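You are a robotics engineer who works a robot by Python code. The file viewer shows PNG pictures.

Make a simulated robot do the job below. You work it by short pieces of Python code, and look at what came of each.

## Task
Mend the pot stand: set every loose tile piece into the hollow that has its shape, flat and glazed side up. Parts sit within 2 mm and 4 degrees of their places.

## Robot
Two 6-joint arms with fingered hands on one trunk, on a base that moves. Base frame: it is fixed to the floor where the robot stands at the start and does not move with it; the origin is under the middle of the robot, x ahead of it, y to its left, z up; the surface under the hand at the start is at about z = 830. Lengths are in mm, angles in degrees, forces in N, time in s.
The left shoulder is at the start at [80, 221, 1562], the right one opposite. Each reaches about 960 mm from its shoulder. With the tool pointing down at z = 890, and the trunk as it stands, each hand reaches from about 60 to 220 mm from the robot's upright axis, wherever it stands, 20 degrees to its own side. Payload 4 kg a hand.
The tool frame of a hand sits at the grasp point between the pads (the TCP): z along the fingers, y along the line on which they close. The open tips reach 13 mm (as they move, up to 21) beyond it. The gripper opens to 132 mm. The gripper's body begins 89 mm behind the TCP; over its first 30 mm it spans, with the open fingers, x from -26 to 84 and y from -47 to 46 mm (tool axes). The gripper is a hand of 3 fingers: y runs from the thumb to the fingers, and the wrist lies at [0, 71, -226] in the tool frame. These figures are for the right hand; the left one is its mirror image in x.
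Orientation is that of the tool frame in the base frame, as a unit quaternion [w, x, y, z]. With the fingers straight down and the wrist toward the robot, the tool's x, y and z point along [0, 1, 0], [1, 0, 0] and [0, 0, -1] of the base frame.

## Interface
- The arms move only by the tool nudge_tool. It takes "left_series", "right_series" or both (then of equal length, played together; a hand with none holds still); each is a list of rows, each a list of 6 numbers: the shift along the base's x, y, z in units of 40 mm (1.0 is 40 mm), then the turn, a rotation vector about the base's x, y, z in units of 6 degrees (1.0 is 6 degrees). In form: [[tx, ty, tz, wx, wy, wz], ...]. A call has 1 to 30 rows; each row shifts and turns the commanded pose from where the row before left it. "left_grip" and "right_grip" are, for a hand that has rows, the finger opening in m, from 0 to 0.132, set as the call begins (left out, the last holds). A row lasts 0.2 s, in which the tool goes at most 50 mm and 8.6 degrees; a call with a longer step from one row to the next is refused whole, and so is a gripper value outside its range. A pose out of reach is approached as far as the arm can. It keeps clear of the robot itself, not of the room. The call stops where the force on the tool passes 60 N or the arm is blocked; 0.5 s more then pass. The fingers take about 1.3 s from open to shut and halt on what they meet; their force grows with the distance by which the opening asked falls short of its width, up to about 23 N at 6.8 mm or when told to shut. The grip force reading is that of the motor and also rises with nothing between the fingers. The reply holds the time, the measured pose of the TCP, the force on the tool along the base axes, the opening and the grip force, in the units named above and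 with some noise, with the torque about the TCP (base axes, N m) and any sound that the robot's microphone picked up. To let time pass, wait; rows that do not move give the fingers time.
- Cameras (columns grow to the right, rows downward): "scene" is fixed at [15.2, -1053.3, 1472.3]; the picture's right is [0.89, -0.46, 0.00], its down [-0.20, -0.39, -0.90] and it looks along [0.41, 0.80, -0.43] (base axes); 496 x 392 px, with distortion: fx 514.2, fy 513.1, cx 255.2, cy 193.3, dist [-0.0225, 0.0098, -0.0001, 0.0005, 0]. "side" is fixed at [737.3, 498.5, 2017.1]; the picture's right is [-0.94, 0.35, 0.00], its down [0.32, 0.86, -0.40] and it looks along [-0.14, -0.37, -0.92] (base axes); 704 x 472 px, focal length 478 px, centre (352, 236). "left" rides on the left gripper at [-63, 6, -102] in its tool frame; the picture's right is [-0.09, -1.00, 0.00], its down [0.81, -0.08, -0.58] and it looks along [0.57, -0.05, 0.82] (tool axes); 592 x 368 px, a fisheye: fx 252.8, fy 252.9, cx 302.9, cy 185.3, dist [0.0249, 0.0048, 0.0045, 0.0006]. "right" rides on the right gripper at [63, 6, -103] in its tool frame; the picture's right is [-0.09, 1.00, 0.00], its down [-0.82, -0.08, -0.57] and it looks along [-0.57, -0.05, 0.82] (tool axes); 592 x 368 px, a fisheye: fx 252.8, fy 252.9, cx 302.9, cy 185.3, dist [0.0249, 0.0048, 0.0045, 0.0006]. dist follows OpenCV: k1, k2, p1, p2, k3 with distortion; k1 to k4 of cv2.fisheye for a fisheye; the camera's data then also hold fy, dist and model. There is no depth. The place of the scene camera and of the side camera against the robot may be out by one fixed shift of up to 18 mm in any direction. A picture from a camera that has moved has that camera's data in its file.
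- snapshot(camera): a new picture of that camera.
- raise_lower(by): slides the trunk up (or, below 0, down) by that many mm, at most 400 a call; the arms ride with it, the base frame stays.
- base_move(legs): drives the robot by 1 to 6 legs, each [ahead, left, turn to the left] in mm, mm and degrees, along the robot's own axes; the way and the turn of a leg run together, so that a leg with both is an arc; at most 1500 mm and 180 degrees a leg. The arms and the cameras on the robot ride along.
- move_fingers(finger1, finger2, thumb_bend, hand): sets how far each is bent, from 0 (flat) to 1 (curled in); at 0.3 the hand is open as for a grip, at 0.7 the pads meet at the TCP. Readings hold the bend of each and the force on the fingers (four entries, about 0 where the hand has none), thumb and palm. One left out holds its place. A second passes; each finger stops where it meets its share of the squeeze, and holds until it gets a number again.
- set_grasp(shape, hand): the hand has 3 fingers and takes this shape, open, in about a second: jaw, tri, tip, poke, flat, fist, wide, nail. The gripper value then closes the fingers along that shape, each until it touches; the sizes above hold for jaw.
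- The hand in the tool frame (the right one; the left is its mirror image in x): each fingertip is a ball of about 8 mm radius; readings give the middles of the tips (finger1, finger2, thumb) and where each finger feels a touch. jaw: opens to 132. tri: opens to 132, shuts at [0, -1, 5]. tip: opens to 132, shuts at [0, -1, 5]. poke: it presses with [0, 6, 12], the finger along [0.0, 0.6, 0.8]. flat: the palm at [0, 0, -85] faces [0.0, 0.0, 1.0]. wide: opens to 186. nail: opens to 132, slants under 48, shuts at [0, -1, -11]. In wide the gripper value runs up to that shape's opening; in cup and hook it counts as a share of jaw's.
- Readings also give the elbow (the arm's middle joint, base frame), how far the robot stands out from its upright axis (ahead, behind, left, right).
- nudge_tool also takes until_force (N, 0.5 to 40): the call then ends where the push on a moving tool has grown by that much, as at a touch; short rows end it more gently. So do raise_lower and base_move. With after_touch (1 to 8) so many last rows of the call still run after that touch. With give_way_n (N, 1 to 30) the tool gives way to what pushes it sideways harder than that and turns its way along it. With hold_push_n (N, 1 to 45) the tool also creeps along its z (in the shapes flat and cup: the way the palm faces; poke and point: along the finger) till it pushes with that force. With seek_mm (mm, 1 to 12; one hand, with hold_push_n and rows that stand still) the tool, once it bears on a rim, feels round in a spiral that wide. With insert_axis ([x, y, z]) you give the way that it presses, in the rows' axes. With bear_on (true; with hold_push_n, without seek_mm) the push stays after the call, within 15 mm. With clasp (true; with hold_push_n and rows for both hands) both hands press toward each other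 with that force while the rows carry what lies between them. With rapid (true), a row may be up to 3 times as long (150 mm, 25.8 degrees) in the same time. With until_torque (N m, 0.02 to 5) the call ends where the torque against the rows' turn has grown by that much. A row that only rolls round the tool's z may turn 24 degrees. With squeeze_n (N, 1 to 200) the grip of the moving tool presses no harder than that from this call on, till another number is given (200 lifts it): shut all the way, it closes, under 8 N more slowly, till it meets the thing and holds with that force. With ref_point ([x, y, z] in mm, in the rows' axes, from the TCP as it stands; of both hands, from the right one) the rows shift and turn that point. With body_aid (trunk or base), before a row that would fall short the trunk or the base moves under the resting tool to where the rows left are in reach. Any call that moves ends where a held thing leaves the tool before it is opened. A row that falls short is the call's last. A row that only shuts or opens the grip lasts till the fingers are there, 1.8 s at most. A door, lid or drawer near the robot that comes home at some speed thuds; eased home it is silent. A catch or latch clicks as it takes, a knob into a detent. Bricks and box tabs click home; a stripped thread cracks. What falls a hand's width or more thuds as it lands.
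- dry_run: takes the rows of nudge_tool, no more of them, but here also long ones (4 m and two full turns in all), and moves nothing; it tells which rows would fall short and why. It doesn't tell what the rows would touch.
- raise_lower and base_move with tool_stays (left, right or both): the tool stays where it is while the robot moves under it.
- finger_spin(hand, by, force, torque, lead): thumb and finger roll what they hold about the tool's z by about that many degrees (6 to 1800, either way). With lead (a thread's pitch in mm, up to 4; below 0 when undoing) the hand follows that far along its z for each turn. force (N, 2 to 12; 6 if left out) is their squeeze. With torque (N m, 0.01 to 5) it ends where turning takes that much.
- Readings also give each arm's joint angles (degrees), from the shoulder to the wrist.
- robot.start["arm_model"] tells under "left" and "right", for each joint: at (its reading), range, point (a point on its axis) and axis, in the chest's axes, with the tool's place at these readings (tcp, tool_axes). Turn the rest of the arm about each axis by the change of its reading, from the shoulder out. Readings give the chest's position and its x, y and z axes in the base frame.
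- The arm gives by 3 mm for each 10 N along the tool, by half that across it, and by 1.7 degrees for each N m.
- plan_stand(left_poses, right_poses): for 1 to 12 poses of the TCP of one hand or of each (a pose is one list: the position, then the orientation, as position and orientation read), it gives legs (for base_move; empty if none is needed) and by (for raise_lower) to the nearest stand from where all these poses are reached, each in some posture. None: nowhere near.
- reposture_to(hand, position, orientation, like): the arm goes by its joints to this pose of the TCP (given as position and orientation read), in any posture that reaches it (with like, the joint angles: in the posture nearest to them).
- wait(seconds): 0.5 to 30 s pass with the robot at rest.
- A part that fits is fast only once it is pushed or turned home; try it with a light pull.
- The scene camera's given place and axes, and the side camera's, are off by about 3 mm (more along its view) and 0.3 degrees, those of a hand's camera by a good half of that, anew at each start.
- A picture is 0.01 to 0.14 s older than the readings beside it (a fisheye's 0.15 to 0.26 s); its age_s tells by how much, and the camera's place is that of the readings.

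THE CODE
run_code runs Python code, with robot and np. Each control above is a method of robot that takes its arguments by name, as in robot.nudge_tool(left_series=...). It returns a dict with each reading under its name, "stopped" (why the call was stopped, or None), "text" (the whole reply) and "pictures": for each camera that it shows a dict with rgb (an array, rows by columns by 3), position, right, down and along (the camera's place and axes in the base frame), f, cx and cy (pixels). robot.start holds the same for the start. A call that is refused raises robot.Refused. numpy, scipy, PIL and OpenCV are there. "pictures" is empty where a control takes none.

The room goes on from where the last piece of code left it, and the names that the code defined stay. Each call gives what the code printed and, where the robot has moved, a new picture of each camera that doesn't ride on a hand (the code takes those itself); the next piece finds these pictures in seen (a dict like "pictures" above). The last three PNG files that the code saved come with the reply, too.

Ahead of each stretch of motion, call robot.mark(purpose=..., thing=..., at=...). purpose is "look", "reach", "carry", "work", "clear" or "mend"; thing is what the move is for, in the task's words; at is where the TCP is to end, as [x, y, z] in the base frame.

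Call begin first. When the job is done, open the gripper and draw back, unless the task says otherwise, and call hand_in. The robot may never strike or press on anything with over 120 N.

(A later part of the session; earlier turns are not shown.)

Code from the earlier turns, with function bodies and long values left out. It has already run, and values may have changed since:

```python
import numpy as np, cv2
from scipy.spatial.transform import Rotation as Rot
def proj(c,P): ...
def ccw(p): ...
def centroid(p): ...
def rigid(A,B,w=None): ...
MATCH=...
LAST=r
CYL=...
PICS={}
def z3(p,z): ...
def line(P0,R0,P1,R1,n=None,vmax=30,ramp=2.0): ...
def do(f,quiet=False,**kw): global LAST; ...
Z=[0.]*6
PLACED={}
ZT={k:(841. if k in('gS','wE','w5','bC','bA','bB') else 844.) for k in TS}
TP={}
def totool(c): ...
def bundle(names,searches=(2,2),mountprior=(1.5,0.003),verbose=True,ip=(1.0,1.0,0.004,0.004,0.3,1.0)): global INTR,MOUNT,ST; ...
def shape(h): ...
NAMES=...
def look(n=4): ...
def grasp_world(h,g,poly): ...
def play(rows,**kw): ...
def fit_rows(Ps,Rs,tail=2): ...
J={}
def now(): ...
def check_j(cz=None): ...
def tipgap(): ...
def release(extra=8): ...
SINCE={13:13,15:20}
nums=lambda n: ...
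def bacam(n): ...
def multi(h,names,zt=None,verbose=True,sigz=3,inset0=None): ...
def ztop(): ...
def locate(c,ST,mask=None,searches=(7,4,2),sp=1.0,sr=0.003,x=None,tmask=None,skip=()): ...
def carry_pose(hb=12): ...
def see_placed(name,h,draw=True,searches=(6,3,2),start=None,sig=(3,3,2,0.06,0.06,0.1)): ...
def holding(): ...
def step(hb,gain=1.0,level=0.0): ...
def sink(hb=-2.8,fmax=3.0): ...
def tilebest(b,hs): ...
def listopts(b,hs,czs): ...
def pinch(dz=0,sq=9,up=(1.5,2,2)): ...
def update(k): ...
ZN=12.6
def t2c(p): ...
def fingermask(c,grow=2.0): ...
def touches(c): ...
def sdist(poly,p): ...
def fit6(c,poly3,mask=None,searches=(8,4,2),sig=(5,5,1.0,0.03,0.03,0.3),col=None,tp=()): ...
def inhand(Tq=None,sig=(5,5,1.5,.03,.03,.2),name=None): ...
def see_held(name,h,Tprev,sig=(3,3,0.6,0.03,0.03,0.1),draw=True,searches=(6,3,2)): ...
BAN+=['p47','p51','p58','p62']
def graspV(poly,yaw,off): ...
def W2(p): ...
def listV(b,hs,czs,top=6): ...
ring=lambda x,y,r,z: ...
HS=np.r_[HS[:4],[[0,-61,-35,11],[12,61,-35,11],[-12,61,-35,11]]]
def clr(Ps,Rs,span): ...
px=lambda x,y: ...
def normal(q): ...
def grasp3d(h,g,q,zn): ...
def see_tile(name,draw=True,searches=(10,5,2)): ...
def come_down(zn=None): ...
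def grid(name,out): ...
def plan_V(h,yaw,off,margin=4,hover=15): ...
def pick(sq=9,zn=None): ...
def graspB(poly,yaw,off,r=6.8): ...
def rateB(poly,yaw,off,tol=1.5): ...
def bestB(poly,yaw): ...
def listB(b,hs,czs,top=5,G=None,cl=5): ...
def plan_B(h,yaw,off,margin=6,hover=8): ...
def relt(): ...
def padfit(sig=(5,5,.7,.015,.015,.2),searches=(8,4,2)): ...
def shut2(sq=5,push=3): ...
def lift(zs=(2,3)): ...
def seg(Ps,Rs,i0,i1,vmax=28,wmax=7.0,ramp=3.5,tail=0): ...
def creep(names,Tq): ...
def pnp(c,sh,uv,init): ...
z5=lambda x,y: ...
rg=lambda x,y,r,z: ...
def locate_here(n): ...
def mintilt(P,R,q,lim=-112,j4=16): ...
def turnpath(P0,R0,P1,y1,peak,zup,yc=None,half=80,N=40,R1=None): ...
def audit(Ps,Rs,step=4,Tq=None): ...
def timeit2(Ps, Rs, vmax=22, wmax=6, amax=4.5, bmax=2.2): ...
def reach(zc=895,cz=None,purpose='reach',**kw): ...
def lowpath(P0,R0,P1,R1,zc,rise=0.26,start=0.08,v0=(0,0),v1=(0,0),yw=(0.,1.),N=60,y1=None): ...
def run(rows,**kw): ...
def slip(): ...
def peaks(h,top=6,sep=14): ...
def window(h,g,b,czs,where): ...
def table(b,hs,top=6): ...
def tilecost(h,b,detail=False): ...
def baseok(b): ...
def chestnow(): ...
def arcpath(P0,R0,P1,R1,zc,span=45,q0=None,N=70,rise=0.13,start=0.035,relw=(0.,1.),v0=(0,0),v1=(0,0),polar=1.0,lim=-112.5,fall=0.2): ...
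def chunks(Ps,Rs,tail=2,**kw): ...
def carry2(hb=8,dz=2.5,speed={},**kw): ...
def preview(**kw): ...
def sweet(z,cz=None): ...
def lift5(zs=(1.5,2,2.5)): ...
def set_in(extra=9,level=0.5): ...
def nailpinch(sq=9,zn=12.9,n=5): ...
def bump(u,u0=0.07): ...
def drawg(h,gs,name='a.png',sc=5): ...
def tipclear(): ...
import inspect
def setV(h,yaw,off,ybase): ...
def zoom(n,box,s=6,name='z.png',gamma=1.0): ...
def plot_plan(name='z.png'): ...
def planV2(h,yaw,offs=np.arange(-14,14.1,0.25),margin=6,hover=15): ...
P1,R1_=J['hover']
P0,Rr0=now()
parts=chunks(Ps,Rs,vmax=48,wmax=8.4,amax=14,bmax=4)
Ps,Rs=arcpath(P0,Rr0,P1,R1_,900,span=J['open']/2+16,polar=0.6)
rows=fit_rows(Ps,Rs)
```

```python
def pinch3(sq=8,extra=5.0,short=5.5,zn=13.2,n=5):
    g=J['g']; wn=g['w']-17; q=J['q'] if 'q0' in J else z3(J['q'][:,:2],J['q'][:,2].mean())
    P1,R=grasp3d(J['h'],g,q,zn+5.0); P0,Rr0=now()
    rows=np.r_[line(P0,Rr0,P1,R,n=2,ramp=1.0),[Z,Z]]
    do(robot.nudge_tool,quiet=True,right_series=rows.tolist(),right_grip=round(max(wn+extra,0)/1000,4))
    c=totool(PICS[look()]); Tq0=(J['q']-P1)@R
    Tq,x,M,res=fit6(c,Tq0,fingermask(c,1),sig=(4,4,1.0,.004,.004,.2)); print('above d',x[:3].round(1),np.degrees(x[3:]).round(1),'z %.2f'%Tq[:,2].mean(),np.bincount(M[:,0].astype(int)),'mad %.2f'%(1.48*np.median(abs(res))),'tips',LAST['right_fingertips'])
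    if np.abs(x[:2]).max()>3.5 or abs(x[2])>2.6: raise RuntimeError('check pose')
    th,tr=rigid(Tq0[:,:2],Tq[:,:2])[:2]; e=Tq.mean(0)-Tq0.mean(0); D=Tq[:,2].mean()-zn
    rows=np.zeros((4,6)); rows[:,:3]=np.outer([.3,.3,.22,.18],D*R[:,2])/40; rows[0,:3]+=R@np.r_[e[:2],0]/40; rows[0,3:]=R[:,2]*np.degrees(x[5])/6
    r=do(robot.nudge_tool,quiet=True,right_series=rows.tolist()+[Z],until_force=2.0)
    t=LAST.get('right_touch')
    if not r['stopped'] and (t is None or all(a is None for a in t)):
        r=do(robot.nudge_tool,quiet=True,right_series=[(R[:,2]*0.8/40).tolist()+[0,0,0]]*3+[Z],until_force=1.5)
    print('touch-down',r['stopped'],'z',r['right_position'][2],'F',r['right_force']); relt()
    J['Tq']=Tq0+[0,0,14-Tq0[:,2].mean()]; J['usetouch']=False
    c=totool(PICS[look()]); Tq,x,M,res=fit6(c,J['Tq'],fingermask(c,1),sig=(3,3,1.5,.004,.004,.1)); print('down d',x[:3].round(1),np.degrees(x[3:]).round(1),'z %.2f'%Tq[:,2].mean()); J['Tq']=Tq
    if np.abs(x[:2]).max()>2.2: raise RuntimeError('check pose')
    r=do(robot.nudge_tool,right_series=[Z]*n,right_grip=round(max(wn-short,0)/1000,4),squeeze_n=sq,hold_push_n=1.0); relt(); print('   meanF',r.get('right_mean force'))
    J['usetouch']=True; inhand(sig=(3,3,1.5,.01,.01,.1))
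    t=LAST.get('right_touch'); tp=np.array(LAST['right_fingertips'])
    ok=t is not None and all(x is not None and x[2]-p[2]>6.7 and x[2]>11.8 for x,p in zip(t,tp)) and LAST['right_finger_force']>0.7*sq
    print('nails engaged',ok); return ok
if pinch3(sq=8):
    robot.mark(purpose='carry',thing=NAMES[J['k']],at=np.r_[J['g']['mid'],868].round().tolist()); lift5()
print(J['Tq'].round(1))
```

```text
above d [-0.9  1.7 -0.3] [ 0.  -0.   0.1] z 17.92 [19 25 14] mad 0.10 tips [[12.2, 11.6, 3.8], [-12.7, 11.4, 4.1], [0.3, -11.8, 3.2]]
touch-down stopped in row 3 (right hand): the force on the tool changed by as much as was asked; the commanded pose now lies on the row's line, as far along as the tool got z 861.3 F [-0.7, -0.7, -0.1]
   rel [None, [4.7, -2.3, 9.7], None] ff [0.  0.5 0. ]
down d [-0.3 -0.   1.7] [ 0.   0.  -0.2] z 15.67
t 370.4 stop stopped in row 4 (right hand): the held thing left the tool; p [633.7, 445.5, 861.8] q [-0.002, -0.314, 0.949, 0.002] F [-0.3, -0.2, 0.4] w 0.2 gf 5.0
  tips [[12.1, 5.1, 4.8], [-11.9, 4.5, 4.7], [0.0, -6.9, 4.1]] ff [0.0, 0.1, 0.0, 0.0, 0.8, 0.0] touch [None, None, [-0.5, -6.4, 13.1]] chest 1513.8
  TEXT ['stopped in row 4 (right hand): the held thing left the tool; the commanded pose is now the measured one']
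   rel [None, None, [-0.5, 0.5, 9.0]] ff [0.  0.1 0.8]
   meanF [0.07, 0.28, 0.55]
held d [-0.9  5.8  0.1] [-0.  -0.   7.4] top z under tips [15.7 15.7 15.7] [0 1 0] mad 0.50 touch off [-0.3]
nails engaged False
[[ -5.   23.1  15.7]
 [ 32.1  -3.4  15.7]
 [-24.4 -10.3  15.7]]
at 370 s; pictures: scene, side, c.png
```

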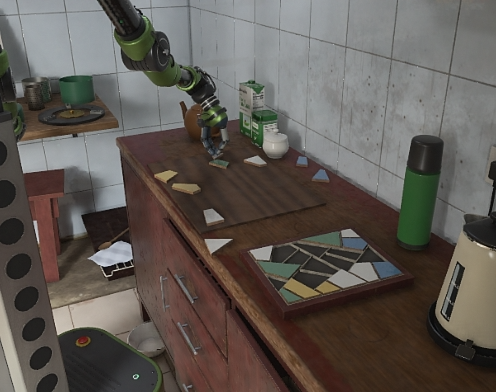

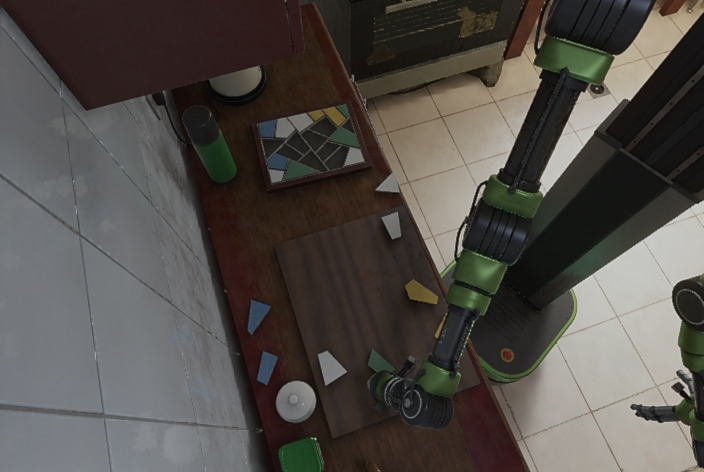

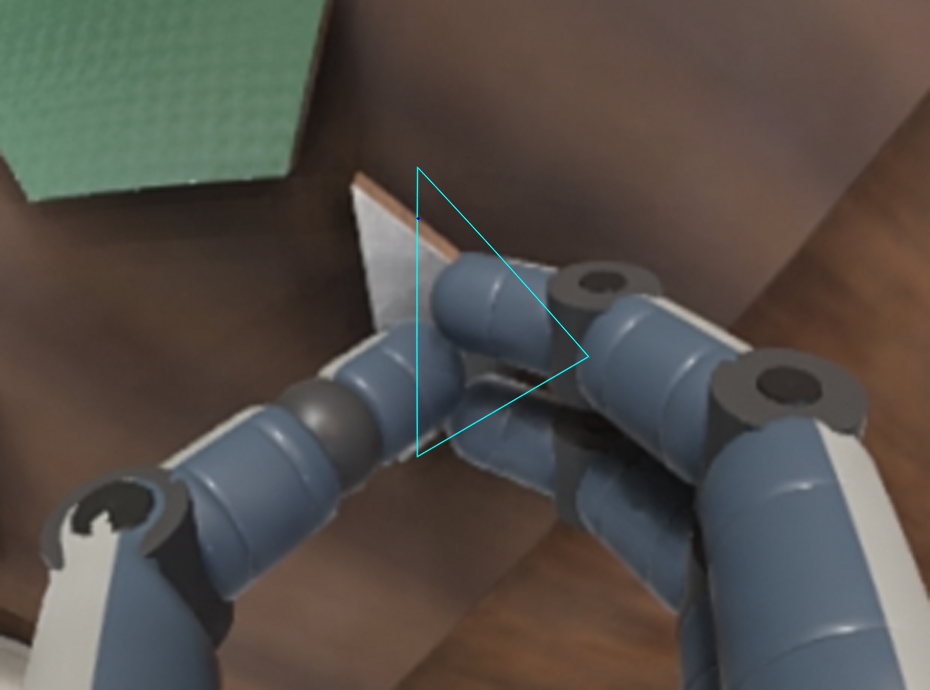

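```python
robot.mark(purpose='mend',thing=NAMES[J['k']],at=[634,446,859])
r=do(robot.nudge_tool,right_series=[[0,0,2/40,0,0,0],Z,Z,Z],right_grip=0.024)
q,m=see_tile(look(),searches=(12,6,2)); print(J['Tq'].round(1))
```

```text
t 371.4 stop None p [632.0, 444.8, 861.7] q [-0.003, -0.314, 0.949, 0.003] F [-0.4, -0.2, -0.1] w 23.6 gf 0.0
  tips [[12.4, 20.0, 4.5], [-12.3, 19.2, 5.4], [-0.9, -21.1, 3.9]] ff [0.0, 0.1, 0.0, 0.0, 0.0, 0.1] touch None chest 1513.8
tile wT d [1.8 1.3 0.7] rot [-0.  -0.  -0.1] [32 46 33] mad 0.13
[[ -3.1  16.8  18. ]
 [ 30.3 -14.3  17.8]
 [-26.6 -13.9  17.8]]
at 371 s; pictures: scene, side, a.png
```

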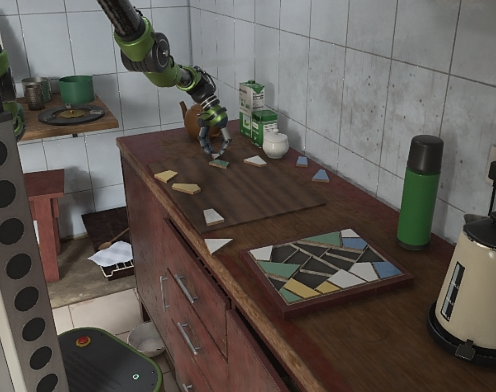

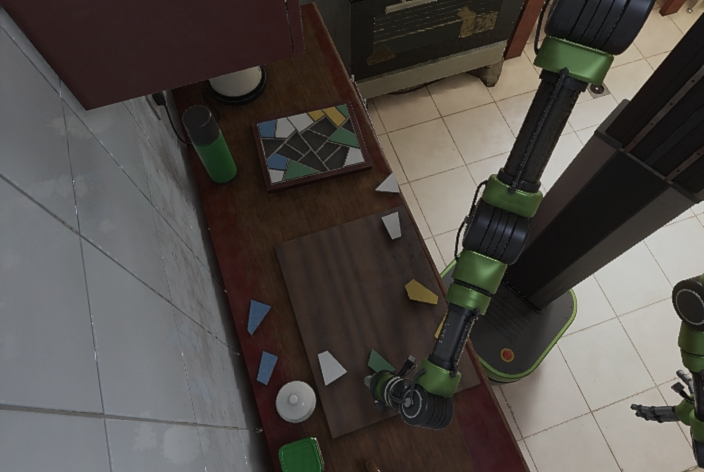

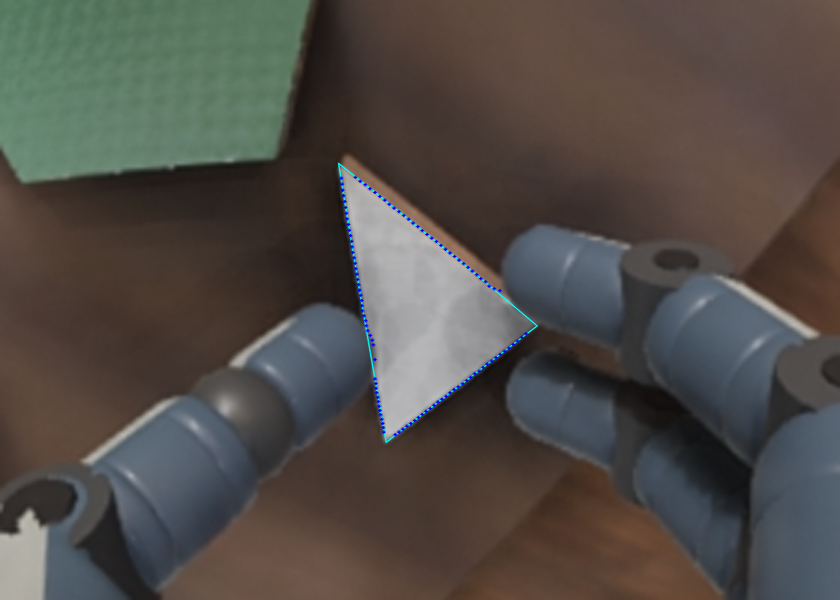

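```python
x=come_down(13.5); print(J['Tq'].round(1))
e=J['Tq'][:,2].mean()-13.5
if abs(e)>0.45:
    do(robot.nudge_tool,quiet=True,right_series=[[0,0,-e/40,0,0,0],Z]); J['Tq']=J['Tq']-[0,0,e]; J['usetouch']=False; inhand(sig=(2,2,2,.004,.004,.05)); print(J['Tq'].round(1))
r=do(robot.nudge_tool,right_series=[Z]*5,right_grip=0.0,squeeze_n=7,hold_push_n=1.0); relt(); print('   meanF',r.get('right_mean force'))
J['usetouch']=True; inhand(sig=(2,2,0.7,.005,.005,.05)); print(J['Tq'].round(1))
```

```text
down d [ 0.7  0.1 -0.1] [ 0.  -0.  -0.1] z 13.38 [30 48 31] mad 0.10 ff [0.0, 0.1, 0.1, 0.0, 0.1, 0.0] z read 858.9
[[ -0.6  18.   13.4]
 [ 32.9 -13.   13.4]
 [-24.1 -12.7  13.4]]
t 374.5 stop None p [635.0, 445.1, 857.6] q [-0.002, -0.314, 0.949, 0.002] F [0.0, 1.3, 0.1] w 8.1 gf 6.7
  tips [[11.8, 12.5, 4.9], [-12.4, 12.5, 6.1], [0.6, -12.3, 3.3]] ff [3.4, 3.7, 0.0, 0.0, 6.3, 0.0] touch [[7.5, 11.0, 13.8], [-6.8, 10.6, 13.8], [1.7, -12.2, 13.0]] chest 1513.8
   rel [[-4.3, -1.5, 8.9], [5.6, -1.9, 7.7], [1.1, 0.1, 9.7]] ff [3.4 3.7 6.3]
   meanF [-0.24, 0.45, 1.44]
held d [0.3 0.2 0.1] [-0.   0.  -0.1] top z under tips [13.5 13.5 13.5] [22 24 16] mad 0.12 touch off [-0.  -0.4  0.2]
[[ -0.3  18.3  13.5]
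 [ 33.2 -12.8  13.5]
 [-23.8 -12.4  13.5]]
at 375 s; pictures: scene, side, c.png
```

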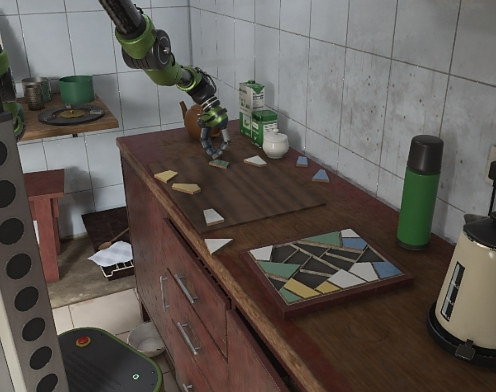

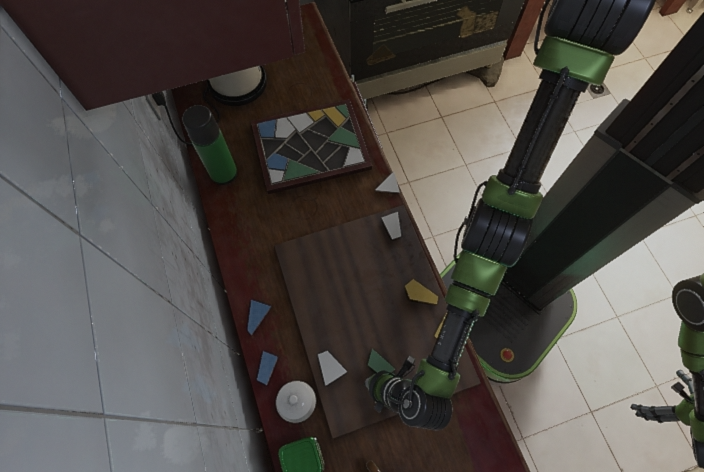

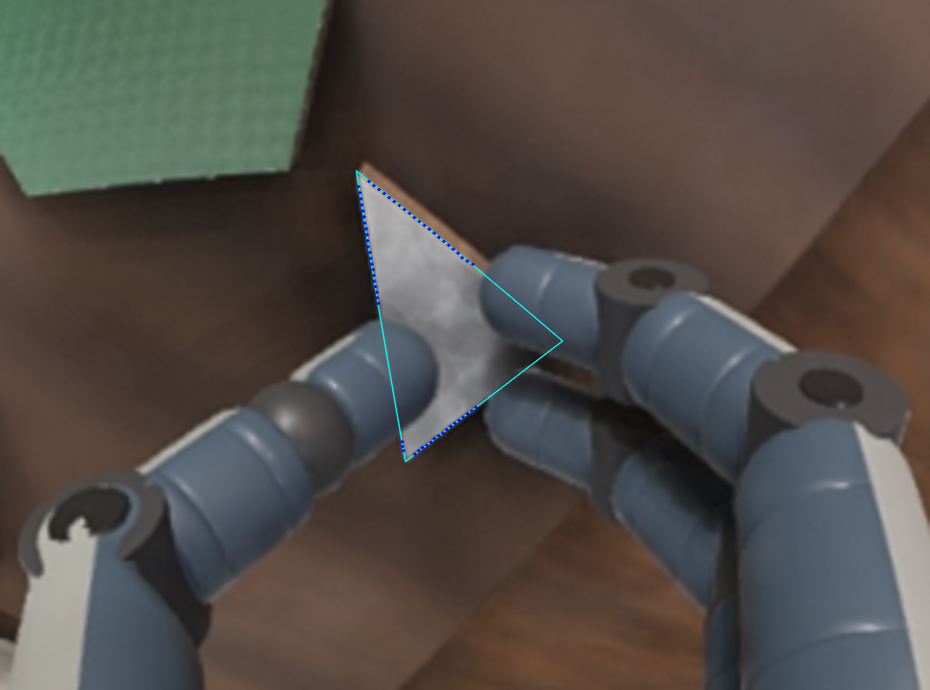

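```python
robot.mark(purpose='carry',thing=NAMES[J['k']],at=np.r_[J['g']['mid'],868].round().tolist())
if lift5(): 
    print(J['Tq'].round(1)); carry2(hb=8)
```

```text
t 375.6 stop None p [634.6, 446.8, 864.6] q [-0.003, -0.315, 0.949, 0.002] F [0.4, 0.6, 0.3] w 8.0 gf 7.0
  tips [[11.8, 12.5, 4.9], [-12.4, 12.5, 6.1], [0.6, -12.3, 3.3]] ff [3.4, 3.5, 0.0, 0.1, 5.9, 0.1] touch [[6.6, 11.0, 13.9], [-7.7, 10.7, 13.6], [1.6, -11.9, 13.1]] chest 1513.8
   rel [[-5.2, -1.5, 9.0], [4.7, -1.8, 7.5], [1.0, 0.4, 9.8]] ff [3.4 3.5 5.9]
held d [-0.2 -0.1  0.4] [ 0.1 -0.2 -0. ] top z under tips [14. 14. 14.] [22 24 18] mad 0.13 touch off [-0.4  0.3 -0.2]
holding True
[[ -0.5  18.1  14. ]
 [ 33.  -13.   14. ]
 [-24.  -12.6  13.9]]
arc rel 87->51 tilt 0 err 0.0001 clear 65 at 0.13 body 0 Jmin [ -21.   20.    0.   32.  -39. -113.  -73.] Jmax [ 76.  38.   0.  65. -30. -81. -50.]
[30]
t 382.5 stop None p [456.6, -294.6, 878.6] q [-0.002, 0.737, 0.676, 0.0] F [-0.1, 0.6, -0.7] w 8.0 gf 7.1
  tips [[11.6, 12.5, 4.7], [-12.4, 12.5, 6.1], [0.6, -12.3, 3.3]] ff [3.4, 3.4, 0.0, 0.0, 5.1, 0.0] touch [[7.0, 10.0, 14.0], [-7.5, 10.6, 14.0], [0.5, -12.2, 14.4]] chest 1514.6
   rel [[-4.6, -2.5, 9.3], [4.9, -1.9, 7.9], [-0.1, 0.1, 11.1]] ff [3.4 3.4 5.1]
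p160 in hand d [-0.43 -0.2   0.14] [-0.   0.2  0.5] [22 24 18] mad 0.22 ztool 14.1 | cam [ 0.9 -1.3 -0.3] 340 276 mad 0.23
   need [0.38 2.15] dyaw 0.27 tilt [ 0.4 -0.2] hb [7.1 7.4 7.2] gaps [ 2.7  1.1 -0.2] tcp [ 457.8 -295.7  880.5] ff [3.4 3.4 5.1]
at 383 s; pictures: scene, side, c.png, a.png
```

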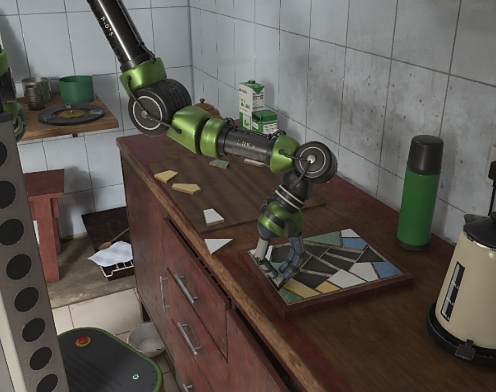

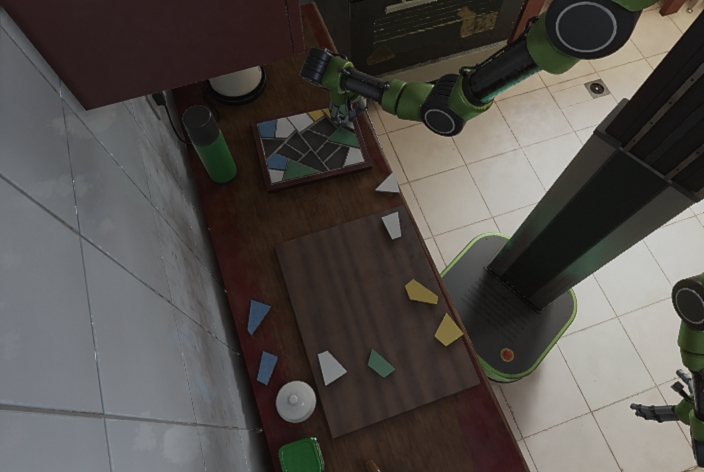

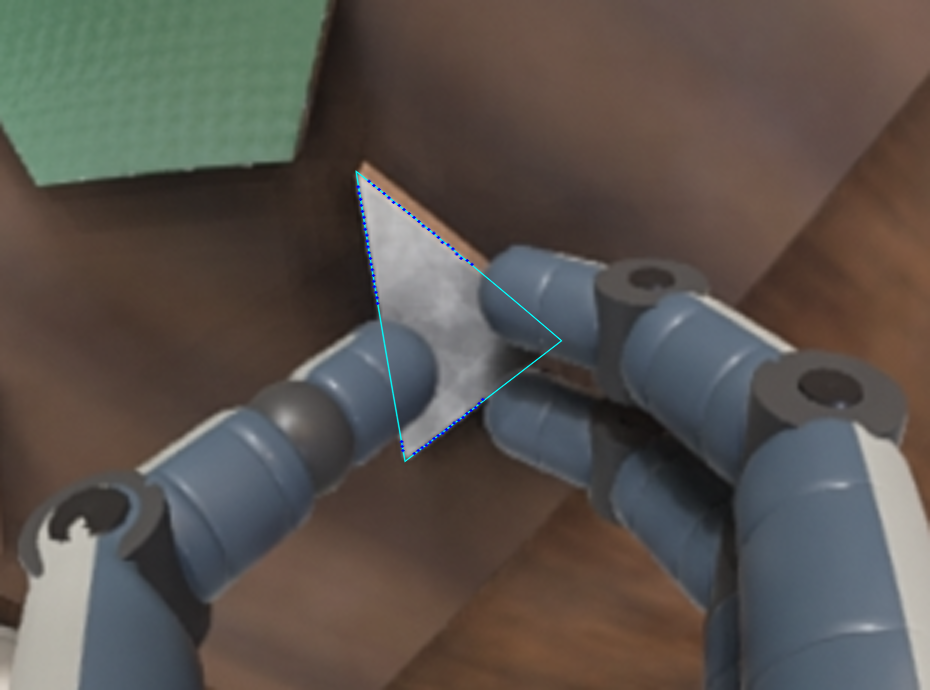

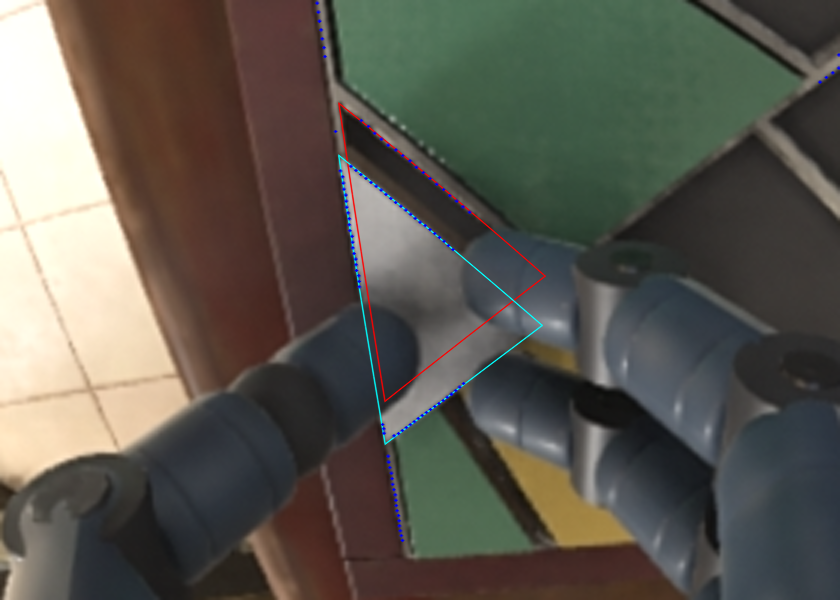

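```python
J['Tq']=np.array([[-0.45,18.15,13.75],[33.05,-12.95,13.75],[-23.95,-12.55,13.7]]); 
sh=shape(16); print([np.linalg.norm(sh[i]-sh[i-1]).round(2) for i in range(3)],[np.linalg.norm(J['Tq'][i]-J['Tq'][i-1]).round(2) for i in range(3)])
J['s']=see_held('p160',16,J['Tq'],sig=(.3,.3,0.1,0.003,0.003,0.003)); J['Tq']=J['s']['Tq']
d=set_in(extra=9)
```

```text
[np.float64(38.5), np.float64(45.05), np.float64(56.09)] [np.float64(38.66), np.float64(45.71), np.float64(57.0)]
p160 in hand d [-0.16 -0.16  0.03] [-0.   0.1  0.1] [22 24 18] mad 0.38 ztool 13.8 | cam [ 0.9 -1.3 -0.3] 341 276 mad 0.24
   need [0.29 1.87] dyaw -0.10 tilt [ 0.4 -0.1] hb [7.4 7.7 7.6] gaps [ 2.6  1.1 -0.2] tcp [ 457.8 -295.7  880.5] ff [3.4 3.4 5.1]
p161 in hand d [-0.17 -0.13  0.05] [-0.   0.1  0.5] [22 23 17] mad 0.22 ztool 13.8 | cam [ 0.6 -0.7  0.9] 326 294 mad 0.18
   need [-0.12  0.13] dyaw 0.33 tilt [ 0.4 -0.2] hb [1.8 2.1 1.9] gaps [1.  1.4 1.2] tcp [ 458.4 -293.8  874.9] ff [3.4 3.5 5. ]
   cmd [ 0.21  1.89 -5.7  -0.06 -0.19 -0.1 ] got [ 0.56  1.89 -5.62]
p162 in hand d [-0.33  0.33  0.21] [0.1 1.2 0.1] [22 25 15] mad 0.14 ztool 14.0 | cam [ 0.3 -0.8  0.9] 295 298 mad 0.16
   need [-0.23  0.47] dyaw 0.42 tilt [ 0.4 -1.5] hb [-2.4 -1.3 -2.8] gaps [1.1 1.5 0.8] tcp [ 458.2 -294.   871. ] ff [3.4 4.1 5.2]
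   sunk got [-0.18 -0.2  -3.87]
t 387.0 stop None p [457.3, -293.5, 880.6] q [-0.002, 0.737, 0.676, 0.0] F [0.3, -0.8, 0.3] w 17.4 gf 0.0
  tips [[11.0, 16.0, 4.9], [-12.0, 16.9, 4.8], [-0.4, -18.2, 4.6]] ff [0.0, 0.1, 0.0, 0.0, 0.0, 0.1] touch None chest 1514.6
p163 H16 free: d [-0.08  0.25 -0.5 ] [-0.1  0.3  0.4] res 0.09 | flat: d [-0.04  0.47] yaw 0.4 res 0.14 [28 32 25] | ribs 372 311 mad 0.19
at 387 s; pictures: scene, side, a.png, b.png
```

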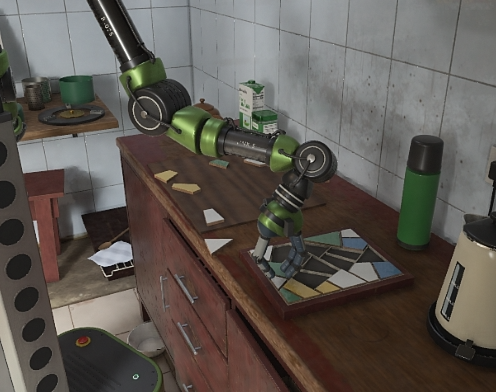

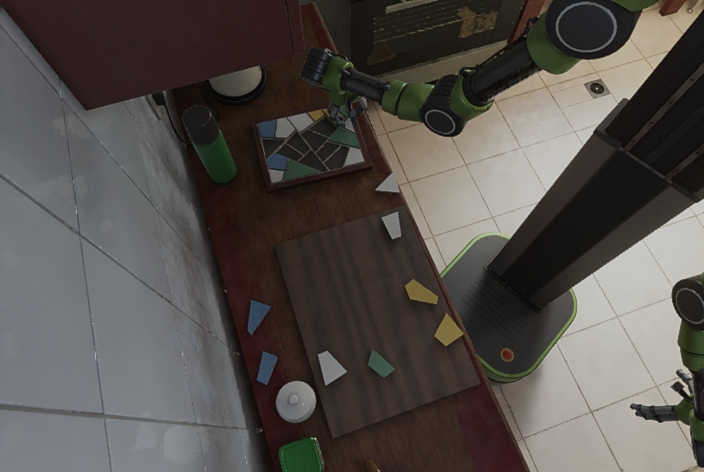

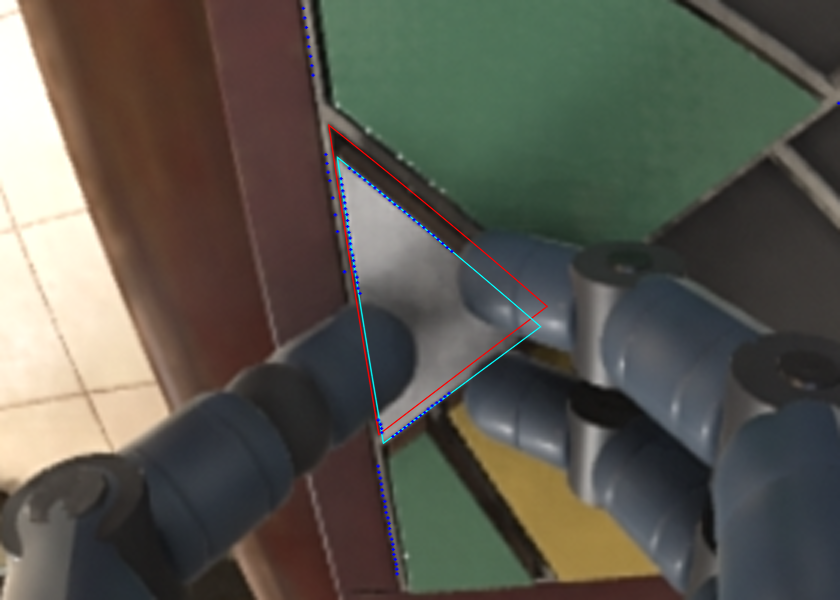

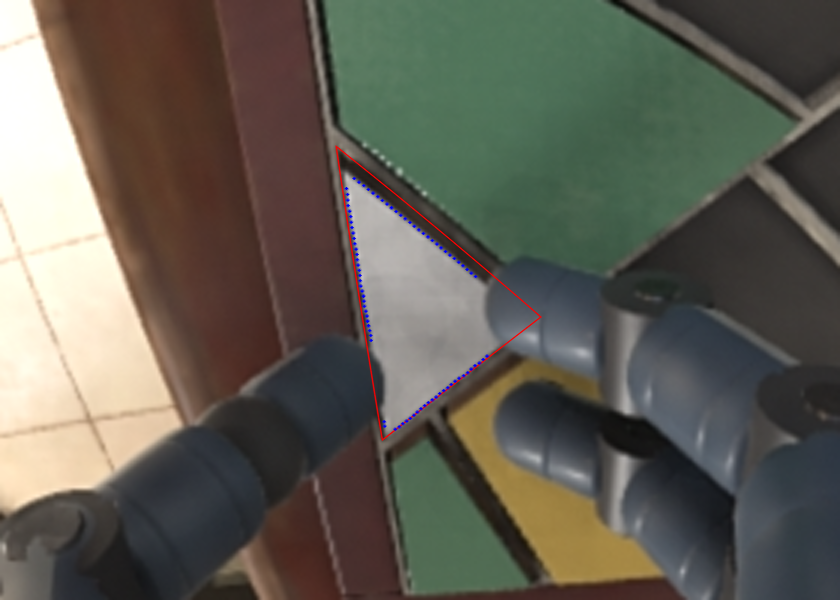

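```python
from scipy.spatial import ConvexHull
ar=lambda p:ConvexHull(p).volume
for n in ('p148','p151','p160','p163'):
    if n not in BAN: BAN.append(n)
bundle(BAN,searches=(2,2),ip=(0.5,0.5,0.002,0.002,0.3,1.0),verbose=False)
for h in sorted(MATCH):
    k=MATCH[h][0]; sh=shape(h); th,tr=rigid(sh,TP[k])[:2]
    print(h,k,'placed' if h in PLACED else '      ','scale %.4f'%np.sqrt(ar(TP[k])/ar(sh)),'area %.0f'%ar(sh),'edges d',np.round([np.linalg.norm(TP[k][i]-TP[k][i-1])-np.linalg.norm(sh[i]-sh[i-1]) for i in range(len(sh))],1))
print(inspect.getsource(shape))
for h in (4,16): multi(h,[n for n in BAN if nums(n)>=SINCE[h]])
```

```text
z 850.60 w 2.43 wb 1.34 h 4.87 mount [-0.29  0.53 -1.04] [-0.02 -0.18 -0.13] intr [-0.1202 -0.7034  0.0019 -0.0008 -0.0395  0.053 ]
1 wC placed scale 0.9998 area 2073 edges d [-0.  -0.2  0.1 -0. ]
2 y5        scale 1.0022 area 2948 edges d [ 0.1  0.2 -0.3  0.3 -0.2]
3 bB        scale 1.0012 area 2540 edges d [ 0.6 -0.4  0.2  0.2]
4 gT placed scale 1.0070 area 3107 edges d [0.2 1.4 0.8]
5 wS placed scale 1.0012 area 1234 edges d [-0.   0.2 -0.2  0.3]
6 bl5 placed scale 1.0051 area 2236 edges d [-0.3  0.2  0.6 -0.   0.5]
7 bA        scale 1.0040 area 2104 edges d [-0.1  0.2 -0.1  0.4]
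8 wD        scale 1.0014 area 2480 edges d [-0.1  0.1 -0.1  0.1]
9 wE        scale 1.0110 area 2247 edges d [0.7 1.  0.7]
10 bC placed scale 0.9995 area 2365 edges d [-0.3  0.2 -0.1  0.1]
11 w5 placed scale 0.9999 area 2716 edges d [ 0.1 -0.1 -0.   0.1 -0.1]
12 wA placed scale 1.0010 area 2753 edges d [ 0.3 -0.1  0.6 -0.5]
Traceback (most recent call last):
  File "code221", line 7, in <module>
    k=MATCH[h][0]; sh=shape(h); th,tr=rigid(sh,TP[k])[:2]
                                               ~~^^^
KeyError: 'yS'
at 387 s; pictures: none, as the robot has not moved
```

```python
for h in sorted(MATCH):
    k=MATCH[h][0]
    if h in PLACED or k not in TP: continue
    sh=shape(h)
    print(h,k,'scale %.4f'%np.sqrt(ar(TP[k])/ar(sh)),'area %.0f'%ar(sh),'edges d',np.round([np.linalg.norm(TP[k][i]-TP[k][i-1])-np.linalg.norm(sh[i]-sh[i-1]) for i in range(len(sh))],1))
for h in (4,16): multi(h,[n for n in BAN if nums(n)>=SINCE[h]])
```

```text
2 y5 scale 1.0022 area 2948 edges d [ 0.1  0.2 -0.3  0.3 -0.2]
3 bB scale 1.0012 area 2540 edges d [ 0.6 -0.4  0.2  0.2]
7 bA scale 1.0040 area 2104 edges d [-0.1  0.2 -0.1  0.4]
8 wD scale 1.0014 area 2480 edges d [-0.1  0.1 -0.1  0.1]
9 wE scale 1.0110 area 2247 edges d [0.7 1.  0.7]
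18 gA scale 0.9976 area 2067 edges d [-0.1 -0.2 -0.  -0.2]
19 wB scale 0.9989 area 2827 edges d [ 0.  -0.1 -0.  -0. ]
20 yA scale 1.0016 area 2922 edges d [ 0.   0.3 -0.3  0.2]
H4 views 1 dxy [-1.12  0.5 ] ztop 853.75 tilt [1.1 0.2] yaw -0.7 inset 0.05 mad 0.15
H16 views 1 dxy [-0.11  0.31] ztop 854.14 tilt [-0.  0.] yaw 0.5 inset 0.02 mad 0.07
at 387 s; pictures: none, as the robot has not moved
```

```python
def flushV(h):
    sh=ccw(shape(h)); n=len(sh); c=centroid(sh); out=[]
    for i in range(n):
        a,b=sh[i],sh[(i+1)%n]; t=(b-a)/np.linalg.norm(b-a); d=np.array([-t[1],t[0]]); yaw=np.degrees(np.arctan2(d[1],d[0]))
        best=None
        for o in np.arange(-24,24.1,0.25):
            g=graspV(shape(h),yaw,o)
            if g and g['edges'][0]!=g['edges'][1] and g['nang'][2]<0.5 and (best is None or abs(g['ds'])<abs(best['ds'])): best=g
        if best is None or abs(best['ds'])>1.5: continue
        a1,a2=np.radians(best['nang'][:2]); # contacts at x=+-7, same y
        xc=7-14*np.tan(a1)/(np.tan(a1)+np.tan(a2))
        out.append((yaw,best['off'],best['w'],np.round(best['nang'][:2]),xc))
    return out
def wedgeE(h):
    sh=ccw(shape(h)); n=len(sh); c=centroid(sh); out=[]
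    N=[np.array([-(sh[(i+1)%n]-sh[i])[1],(sh[(i+1)%n]-sh[i])[0]])/np.linalg.norm(sh[(i+1)%n]-sh[i]) for i in range(n)]
    for i in range(n):
        for j in range(i+1,n):
            w=np.degrees(np.arccos(-N[i]@N[j]))
            if w<36: d=N[i]-N[j]; out.append((round(np.degrees(np.arctan2(d[1],d[0]))),round(w/2,1),round((c-sh[i])@N[i]+(c-sh[j])@N[j],1),round(np.linalg.norm(sh[(i+1)%n]-sh[i])),round(np.linalg.norm(sh[(j+1)%n]-sh[j]))))
    return out
for h in (2,3,7,8,9,18,19,20):
    print(h,MATCH[h][0],'area %.0f'%ar(shape(h)))
    for v in flushV(h): print('    V yaw %.1f off %.1f w %.1f nang %s xc %.1f'%v)
    for v in wedgeE(h): print('    E yaw(thumb on first) %d half-wedge %.1f w %.1f edge lengths %d %d'%v)
print('placed, for comparison')
for h in (1,5,6,10,11,12,14,17):
    print(h,MATCH[h][0],'area %.0f'%ar(shape(h)),wedgeE(h))
```

```text
2 y5 area 2948
    V yaw -35.8 off 20.2 w 47.6 nang [52. 26.] xc -3.1
    V yaw 118.6 off -10.5 w 43.3 nang [26. 33.] xc 1.1
    V yaw -164.3 off 13.2 w 79.0 nang [38. 52.] xc 1.6
    E yaw(thumb on first) -111 half-wedge 15.8 w 75.2 edge lengths 36 20
    E yaw(thumb on first) -78 half-wedge 16.7 w 49.1 edge lengths 36 76
    E yaw(thumb on first) -49 half-wedge 12.8 w 39.5 edge lengths 68 76
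3 bB area 2540
    V yaw 15.7 off -18.0 w 44.6 nang [29. 77.] xc 5.4
    V yaw 118.6 off 1.2 w 72.8 nang [77. 33.] xc -5.2
    V yaw -135.3 off 17.2 w 43.7 nang [74. 29.] xc -5.1
    E yaw(thumb on first) -78 half-wedge 16.7 w 69.3 edge lengths 16 53
    E yaw(thumb on first) 30 half-wedge 14.5 w 35.7 edge lengths 83 76
7 bA area 2104
    V yaw -61.4 off -5.8 w 67.3 nang [3. 0.] xc -7.0
    V yaw 121.8 off 9.5 w 67.5 nang [0. 3.] xc 7.0
    V yaw -135.3 off 20.0 w 34.6 nang [77. 11.] xc -6.4
    E yaw(thumb on first) -60 half-wedge 1.6 w 66.5 edge lengths 25 38
    E yaw(thumb on first) 39 half-wedge 5.6 w 31.6 edge lengths 67 68
8 wD area 2480
    V yaw -61.4 off -14.0 w 70.2 nang [3. 0.] xc -7.0
    V yaw 15.7 off -18.0 w 40.9 nang [18. 74.] xc 5.8
    V yaw 121.8 off 0.2 w 68.4 nang [74.  3.] xc -6.8
    E yaw(thumb on first) -60 half-wedge 1.6 w 68.7 edge lengths 25 47
    E yaw(thumb on first) 25 half-wedge 8.9 w 36.6 edge lengths 72 68
9 wE area 2247
    V yaw -58.2 off -0.2 w 45.2 nang [53. 54.] xc 0.1
    V yaw 67.6 off -6.0 w 51.4 nang [54. 72.] xc 2.7
    V yaw 175.3 off 6.2 w 51.1 nang [72. 53.] xc -2.8
18 gA area 2067
    V yaw -61.4 off -13.8 w 35.1 nang [ 4. 65.] xc 6.6
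    V yaw 53.6 off -3.5 w 56.8 nang [65. 38.] xc -3.3
    V yaw 122.3 off 24.0 w 37.0 nang [0. 4.] xc 7.0
    V yaw -164.3 off -2.0 w 60.4 nang [38. 77.] xc 4.9
    E yaw(thumb on first) -60 half-wedge 1.8 w 34.6 edge lengths 72 48
19 wB area 2827
    V yaw -57.7 off 2.8 w 68.2 nang [73. 11.] xc -6.2
    V yaw 44.7 off 16.2 w 50.2 nang [78. 29.] xc -5.5
    V yaw -164.3 off -14.8 w 49.5 nang [29. 73.] xc 5.0
    E yaw(thumb on first) -63 half-wedge 5.6 w 68.2 edge lengths 59 24
    E yaw(thumb on first) 30 half-wedge 14.5 w 42.4 edge lengths 68 74
20 yA area 2922
    V yaw 111.2 off -4.2 w 58.3 nang [11. 66.] xc 5.9
    V yaw -135.3 off 8.2 w 53.2 nang [66. 26.] xc -4.5
    E yaw(thumb on first) -63 half-wedge 5.6 w 58.4 edge lengths 36 65
    E yaw(thumb on first) 31 half-wedge 13.2 w 49.8 edge lengths 54 67
placed, for comparison
1 wC area 2073 [(-111, np.float64(15.8), np.float64(49.1), 58, 29), (-20, np.float64(15.6), np.float64(41.6), 40, 64)]
5 wS area 1234 [(-107, np.float64(11.9), np.float64(35.8), 27, 43), (-18, np.float64(12.9), np.float64(34.0), 30, 44)]
6 bl5 area 2236 [(-127, np.float64(8.4), np.float64(44.2), 46, 44), (-44, np.float64(13.8), np.float64(53.4), 37, 31), (-18, np.float64(12.9), np.float64(53.8), 37, 25)]
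10 bC area 2365 [(-104, np.float64(8.8), np.float64(53.0), 37, 53), (-14, np.float64(8.8), np.float64(44.3), 61, 47)]
11 w5 area 2716 [(-40, np.float64(17.9), np.float64(48.7), 37, 63), (76, np.float64(8.8), np.float64(67.7), 23, 32)]
12 wA area 2753 [(-82, np.float64(12.9), np.float64(51.4), 53, 56), (16, np.float64(0.7), np.float64(52.6), 40, 65)]
14 yB area 2164 [(19, np.float64(0.7), np.float64(32.7), 55, 77)]
17 gB area 3308 [(-134, np.float64(7.7), np.float64(45.5), 95, 51)]
at 387 s; pictures: none, as the robot has not moved
```

```python
print(np.array(HS)); print(CYL)
for k in ('bA','bB','wB','yA','gA','y5','wD','wE'): print(k,TP[k].round(0).tolist())
```

```text
[[   0.     0.  -110.    44. ]
 [   0.    25.  -165.    42. ]
 [  66.     6.  -105.    22. ]
 [   0.    70.7 -225.6   55. ]
 [   0.   -61.   -42.    11. ]
 [  12.    61.   -42.    11. ]
 [ -12.    61.   -42.    11. ]]
[('thermos', 839, -268, 40, 1088), ('kettle', 715, -565, 100, 1070), ('sugar', 829, 387, 45, 895), ('tin', 850, 520, 62, 960), ('carton', 850, 600, 60, 1060), ('teapot', 690, 690, 85, 960), ('knob', 829, 387, 13, 915)]
bA [[905.0, 308.0], [887.0, 325.0], [844.0, 273.0], [873.0, 248.0]]
bB [[895.0, 185.0], [890.0, 199.0], [824.0, 148.0], [865.0, 114.0]]
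wB [[757.0, 375.0], [700.0, 363.0], [727.0, 302.0], [751.0, 302.0]]
yA [[469.0, 357.0], [453.0, 390.0], [401.0, 378.0], [417.0, 316.0]]
gA [[589.0, 398.0], [624.0, 335.0], [647.0, 367.0], [622.0, 407.0]]
y5 [[488.0, 216.0], [488.0, 251.0], [431.0, 287.0], [420.0, 270.0], [461.0, 206.0]]
wD [[469.0, 83.0], [444.0, 84.0], [426.0, 14.0], [473.0, 15.0]]
wE [[386.0, -110.0], [458.0, -71.0], [396.0, -41.0]]
at 387 s; pictures: none, as the robot has not moved
```

```python
c=totool(PICS['p159'])
from scipy.optimize import least_squares
def hitx(px,x):
    r=least_squares(lambda p:proj(c,np.array([x,p[0],p[1]]))-np.array(px),[30,-20]); return r.x.round(1)
cr=lambda u,v:(150+u/3,40+v/3)
for nm,pts in (('w8',[(650,280),(830,386),(906,400),(92,520),(22,545)]),('w37',[(740,278),(905,398),(30,530)]),('w53',[(778,281)])):
    print(nm,[ (p,hitx(cr(*p),x).tolist()) for p,x in zip(pts,(21,22.5,22.5,11,11) if nm=='w8' else (21,22.5,11))])
for n in ('p159','p147'):
    zoom(n,(100,60,560,340),2,name=n+'.png')
```

```text
w8 [((650, 280), [28.0, -10.6]), ((830, 386), [40.3, -41.8]), ((906, 400), [47.6, -45.3]), ((92, 520), [-42.4, -40.7]), ((22, 545), [-50.9, -44.7])]
w37 [((740, 278), [40.5, -11.4]), ((905, 398), [47.7, -44.9]), ((30, 530), [-51.0, -42.0])]
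w53 [((778, 281), [45.6, -12.9])]
at 387 s; pictures: p159.png, p147.png
```

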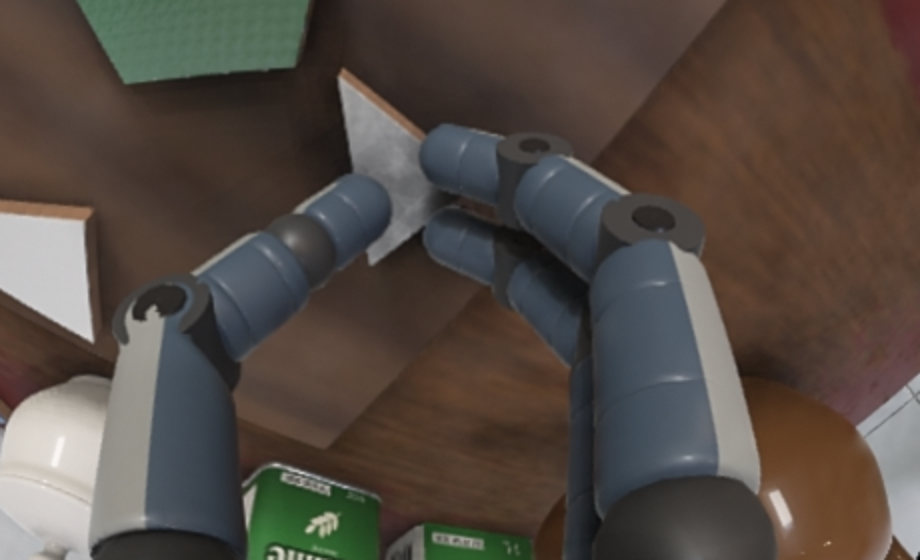

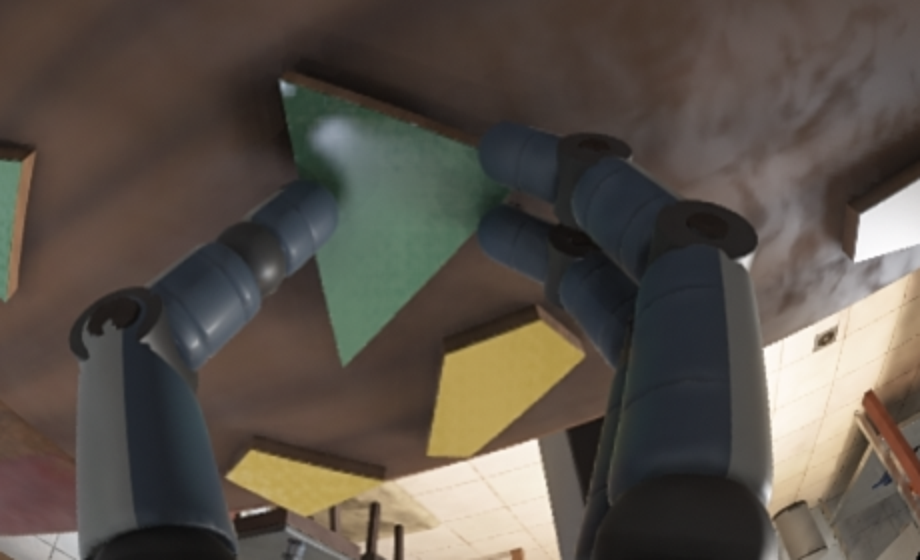

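```python
def setknuckle(w):
    y=42+0.27*w
    HS[4][1]=-y; HS[5][1]=y-2; HS[6][1]=y-2
HS=[list(x) for x in HS] if not isinstance(HS,np.ndarray) else HS
def pinch4(sq=8,zn=13.7,short=None,n=6):
    x=come_down(zn)
    if abs(x[2])>2.6 or np.hypot(*x[:2])>3.5: raise RuntimeError('check pose')
    ez=J['Tq'][:,2].mean()-zn; exy=x[:2] if np.abs(x[:2]).max()>1.0 else np.zeros(2)
    if abs(ez)>0.5 or exy.any():
        R=now()[1]; d=R@np.r_[exy,ez]; do(robot.nudge_tool,quiet=True,right_series=[(d/40).tolist()+[0,0,0],Z])
        J['Tq']=J['Tq']-np.r_[exy,ez]; J['usetouch']=False; inhand(sig=(2,2,1.5,.004,.004,.05))
    w=0.0 if short is None else max(J['g']['w']-17-short,0)
    r=do(robot.nudge_tool,right_series=[Z]*n,right_grip=round(w/1000,4),squeeze_n=sq,hold_push_n=1.0); relt(); print('   meanF',r.get('right_mean force'))
    J['Tq']=J['Tq']+[0,0,14.0-J['Tq'][:,2].mean()]; J['usetouch']=True; inhand(sig=(4,4,1.5,.01,.01,.2)); print(J['Tq'].round(1).tolist())
    t=LAST.get('right_touch'); tp=np.array(LAST['right_fingertips'])
    ok=t is not None and all(x is not None and x[2]-p[2]>6.7 and x[2]>11.8 for x,p in zip(t,tp)) and LAST['right_finger_force']>0.8*sq
    print('nails engaged',ok); return ok
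def reach2(zc=893,purpose='reach',go=True,**kw):
    P1,R1_=J['hover']; P0,Rr0=now()
    Ps,Rs=arcpath(P0,Rr0,P1,R1_,zc,span=J['open']/2+16,**kw); rows=fit_rows(Ps,Rs); print(J['arcok'],len(rows),np.array(Ps)[::10].round().tolist())
    if not go: return Ps,Rs
    if not J['arcok']: raise RuntimeError('arc not ok')
    robot.mark(purpose=purpose,thing=NAMES[J['k']],at=(P1-[0,0,15]).round().tolist())
    play(rows,right_grip=round(J['open']/1000,4)); out=see_tile(look()); print(J['Tq'].round(1).tolist()); return out
planV2(20,-135.0,margin=6); J['open']=52.; setknuckle(52); tipclear(); check_j(); preview(); _=reach2(go=False)
```

```text
yA yaw -135.0 off 8.0 w 53.3 ang 13 worst 13 ds 0.1 com -2.2 nang [66. 27.  0.] edges [2, 1, 3] cost 0
open 66.86316354295168 wb 54.86316354295168
tips to other tiles []
  hover True [ -36.   -1.   -0.   91.  -38. -104.  -72.] clear 298 body 0
  pick True [ -36.   -1.   -0.   88.  -37. -102.  -70.] clear 297 body 0
  over True [ 85.  25.   0.  57.  39. -93.  74.] clear 122 body 0
  place True [ 85.  26.   0.  53.  39. -90.  72.] clear 122 body 0
arc rel 78->-83 tilt 1 err 0.0001 clear 52 at 0.73 body 0 Jmin [ -36.   -1.   -0.   20.  -38. -107.  -71.] Jmax [ 85.  46.  -0.  90.  39. -93.  74.]
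True [23, 25]
arc rel 52->78 tilt 5 err 0.0001 clear 168 at 0.15 body 0 Jmin [ -36.   -1.    0.   65.  -38. -113.  -72.] Jmax [  75.   20.    0.   92.  -30. -104.  -50.]
True 22 [[459.0, -293.0, 881.0], [481.0, -273.0, 896.0], [549.0, -186.0, 895.0], [604.0, -38.0, 894.0], [596.0, 129.0, 893.0], [532.0, 262.0, 893.0], [457.0, 336.0, 889.0], [424.0, 357.0, 873.0]]
at 387 s; pictures: none, as the robot has not moved
```

```python
q,m=reach2(zc=890)
Ps,Rs=preview()
def dry(Ps,Rs,P0=None,R0_=None):
    P0,R0_=now(); idx=np.linspace(0,len(Ps)-1,29).round().astype(int); PP=[P0]+[Ps[i] for i in idx]; RR=[R0_]+[Rs[i] for i in idx]
    rows=[np.r_[(PP[i+1]-PP[i])/40,np.degrees(Rot.from_matrix(RR[i+1]@RR[i].T).as_rotvec())/6].tolist() for i in range(len(PP)-1)]
    print(robot.dry_run(right_series=rows)['text'])
dry(Ps,Rs)
```

```text
arc rel 52->78 tilt 4 err 0.0001 clear 164 at 0.17 body 0 Jmin [ -36.   -1.    0.   65.  -38. -113.  -72.] Jmax [  75.   20.    0.   92.  -30. -104.  -49.]
True 22 [[459.0, -293.0, 881.0], [481.0, -273.0, 892.0], [549.0, -186.0, 892.0], [604.0, -38.0, 891.0], [596.0, 129.0, 890.0], [532.0, 262.0, 890.0], [457.0, 336.0, 887.0], [424.0, 357.0, 873.0]]
t 392.3 stop None p [422.5, 357.9, 871.8] q [-0.003, -0.327, 0.945, 0.001] F [0.5, -0.5, 0.6] w 51.3 gf 0.0
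  tips [[12.2, 34.2, 5.4], [-11.7, 34.5, 5.1], [-0.1, -34.9, 4.5]] ff [0.0, 0.0, 0.1, 0.1, 0.0, 0.0] touch None chest 1514.7
tile yA d [ 2.4 -1.2 -1. ] rot [ 0.  -0.1  0.6] [31 48 59 58] mad 0.11
[[-36.9, -31.2, 28.6], [-44.2, 4.4, 28.6], [4.5, 27.6, 28.7], [29.7, -32.2, 28.6]]
arc rel 78->-83 tilt 1 err 0.0001 clear 52 at 0.73 body 0 Jmin [ -36.   -1.   -0.   19.  -38. -107.  -72.] Jmax [ 85.  47.  -0.  90.  39. -93.  74.]
True [23, 25]
every row is in reach
right fingertips at the last pose, as now bent (base frame): [[510.0, -352.0, 874.0], [493.0, -335.0, 874.0], [550.0, -295.0, 875.0]]
at 392 s; pictures: scene, side, a.png
```

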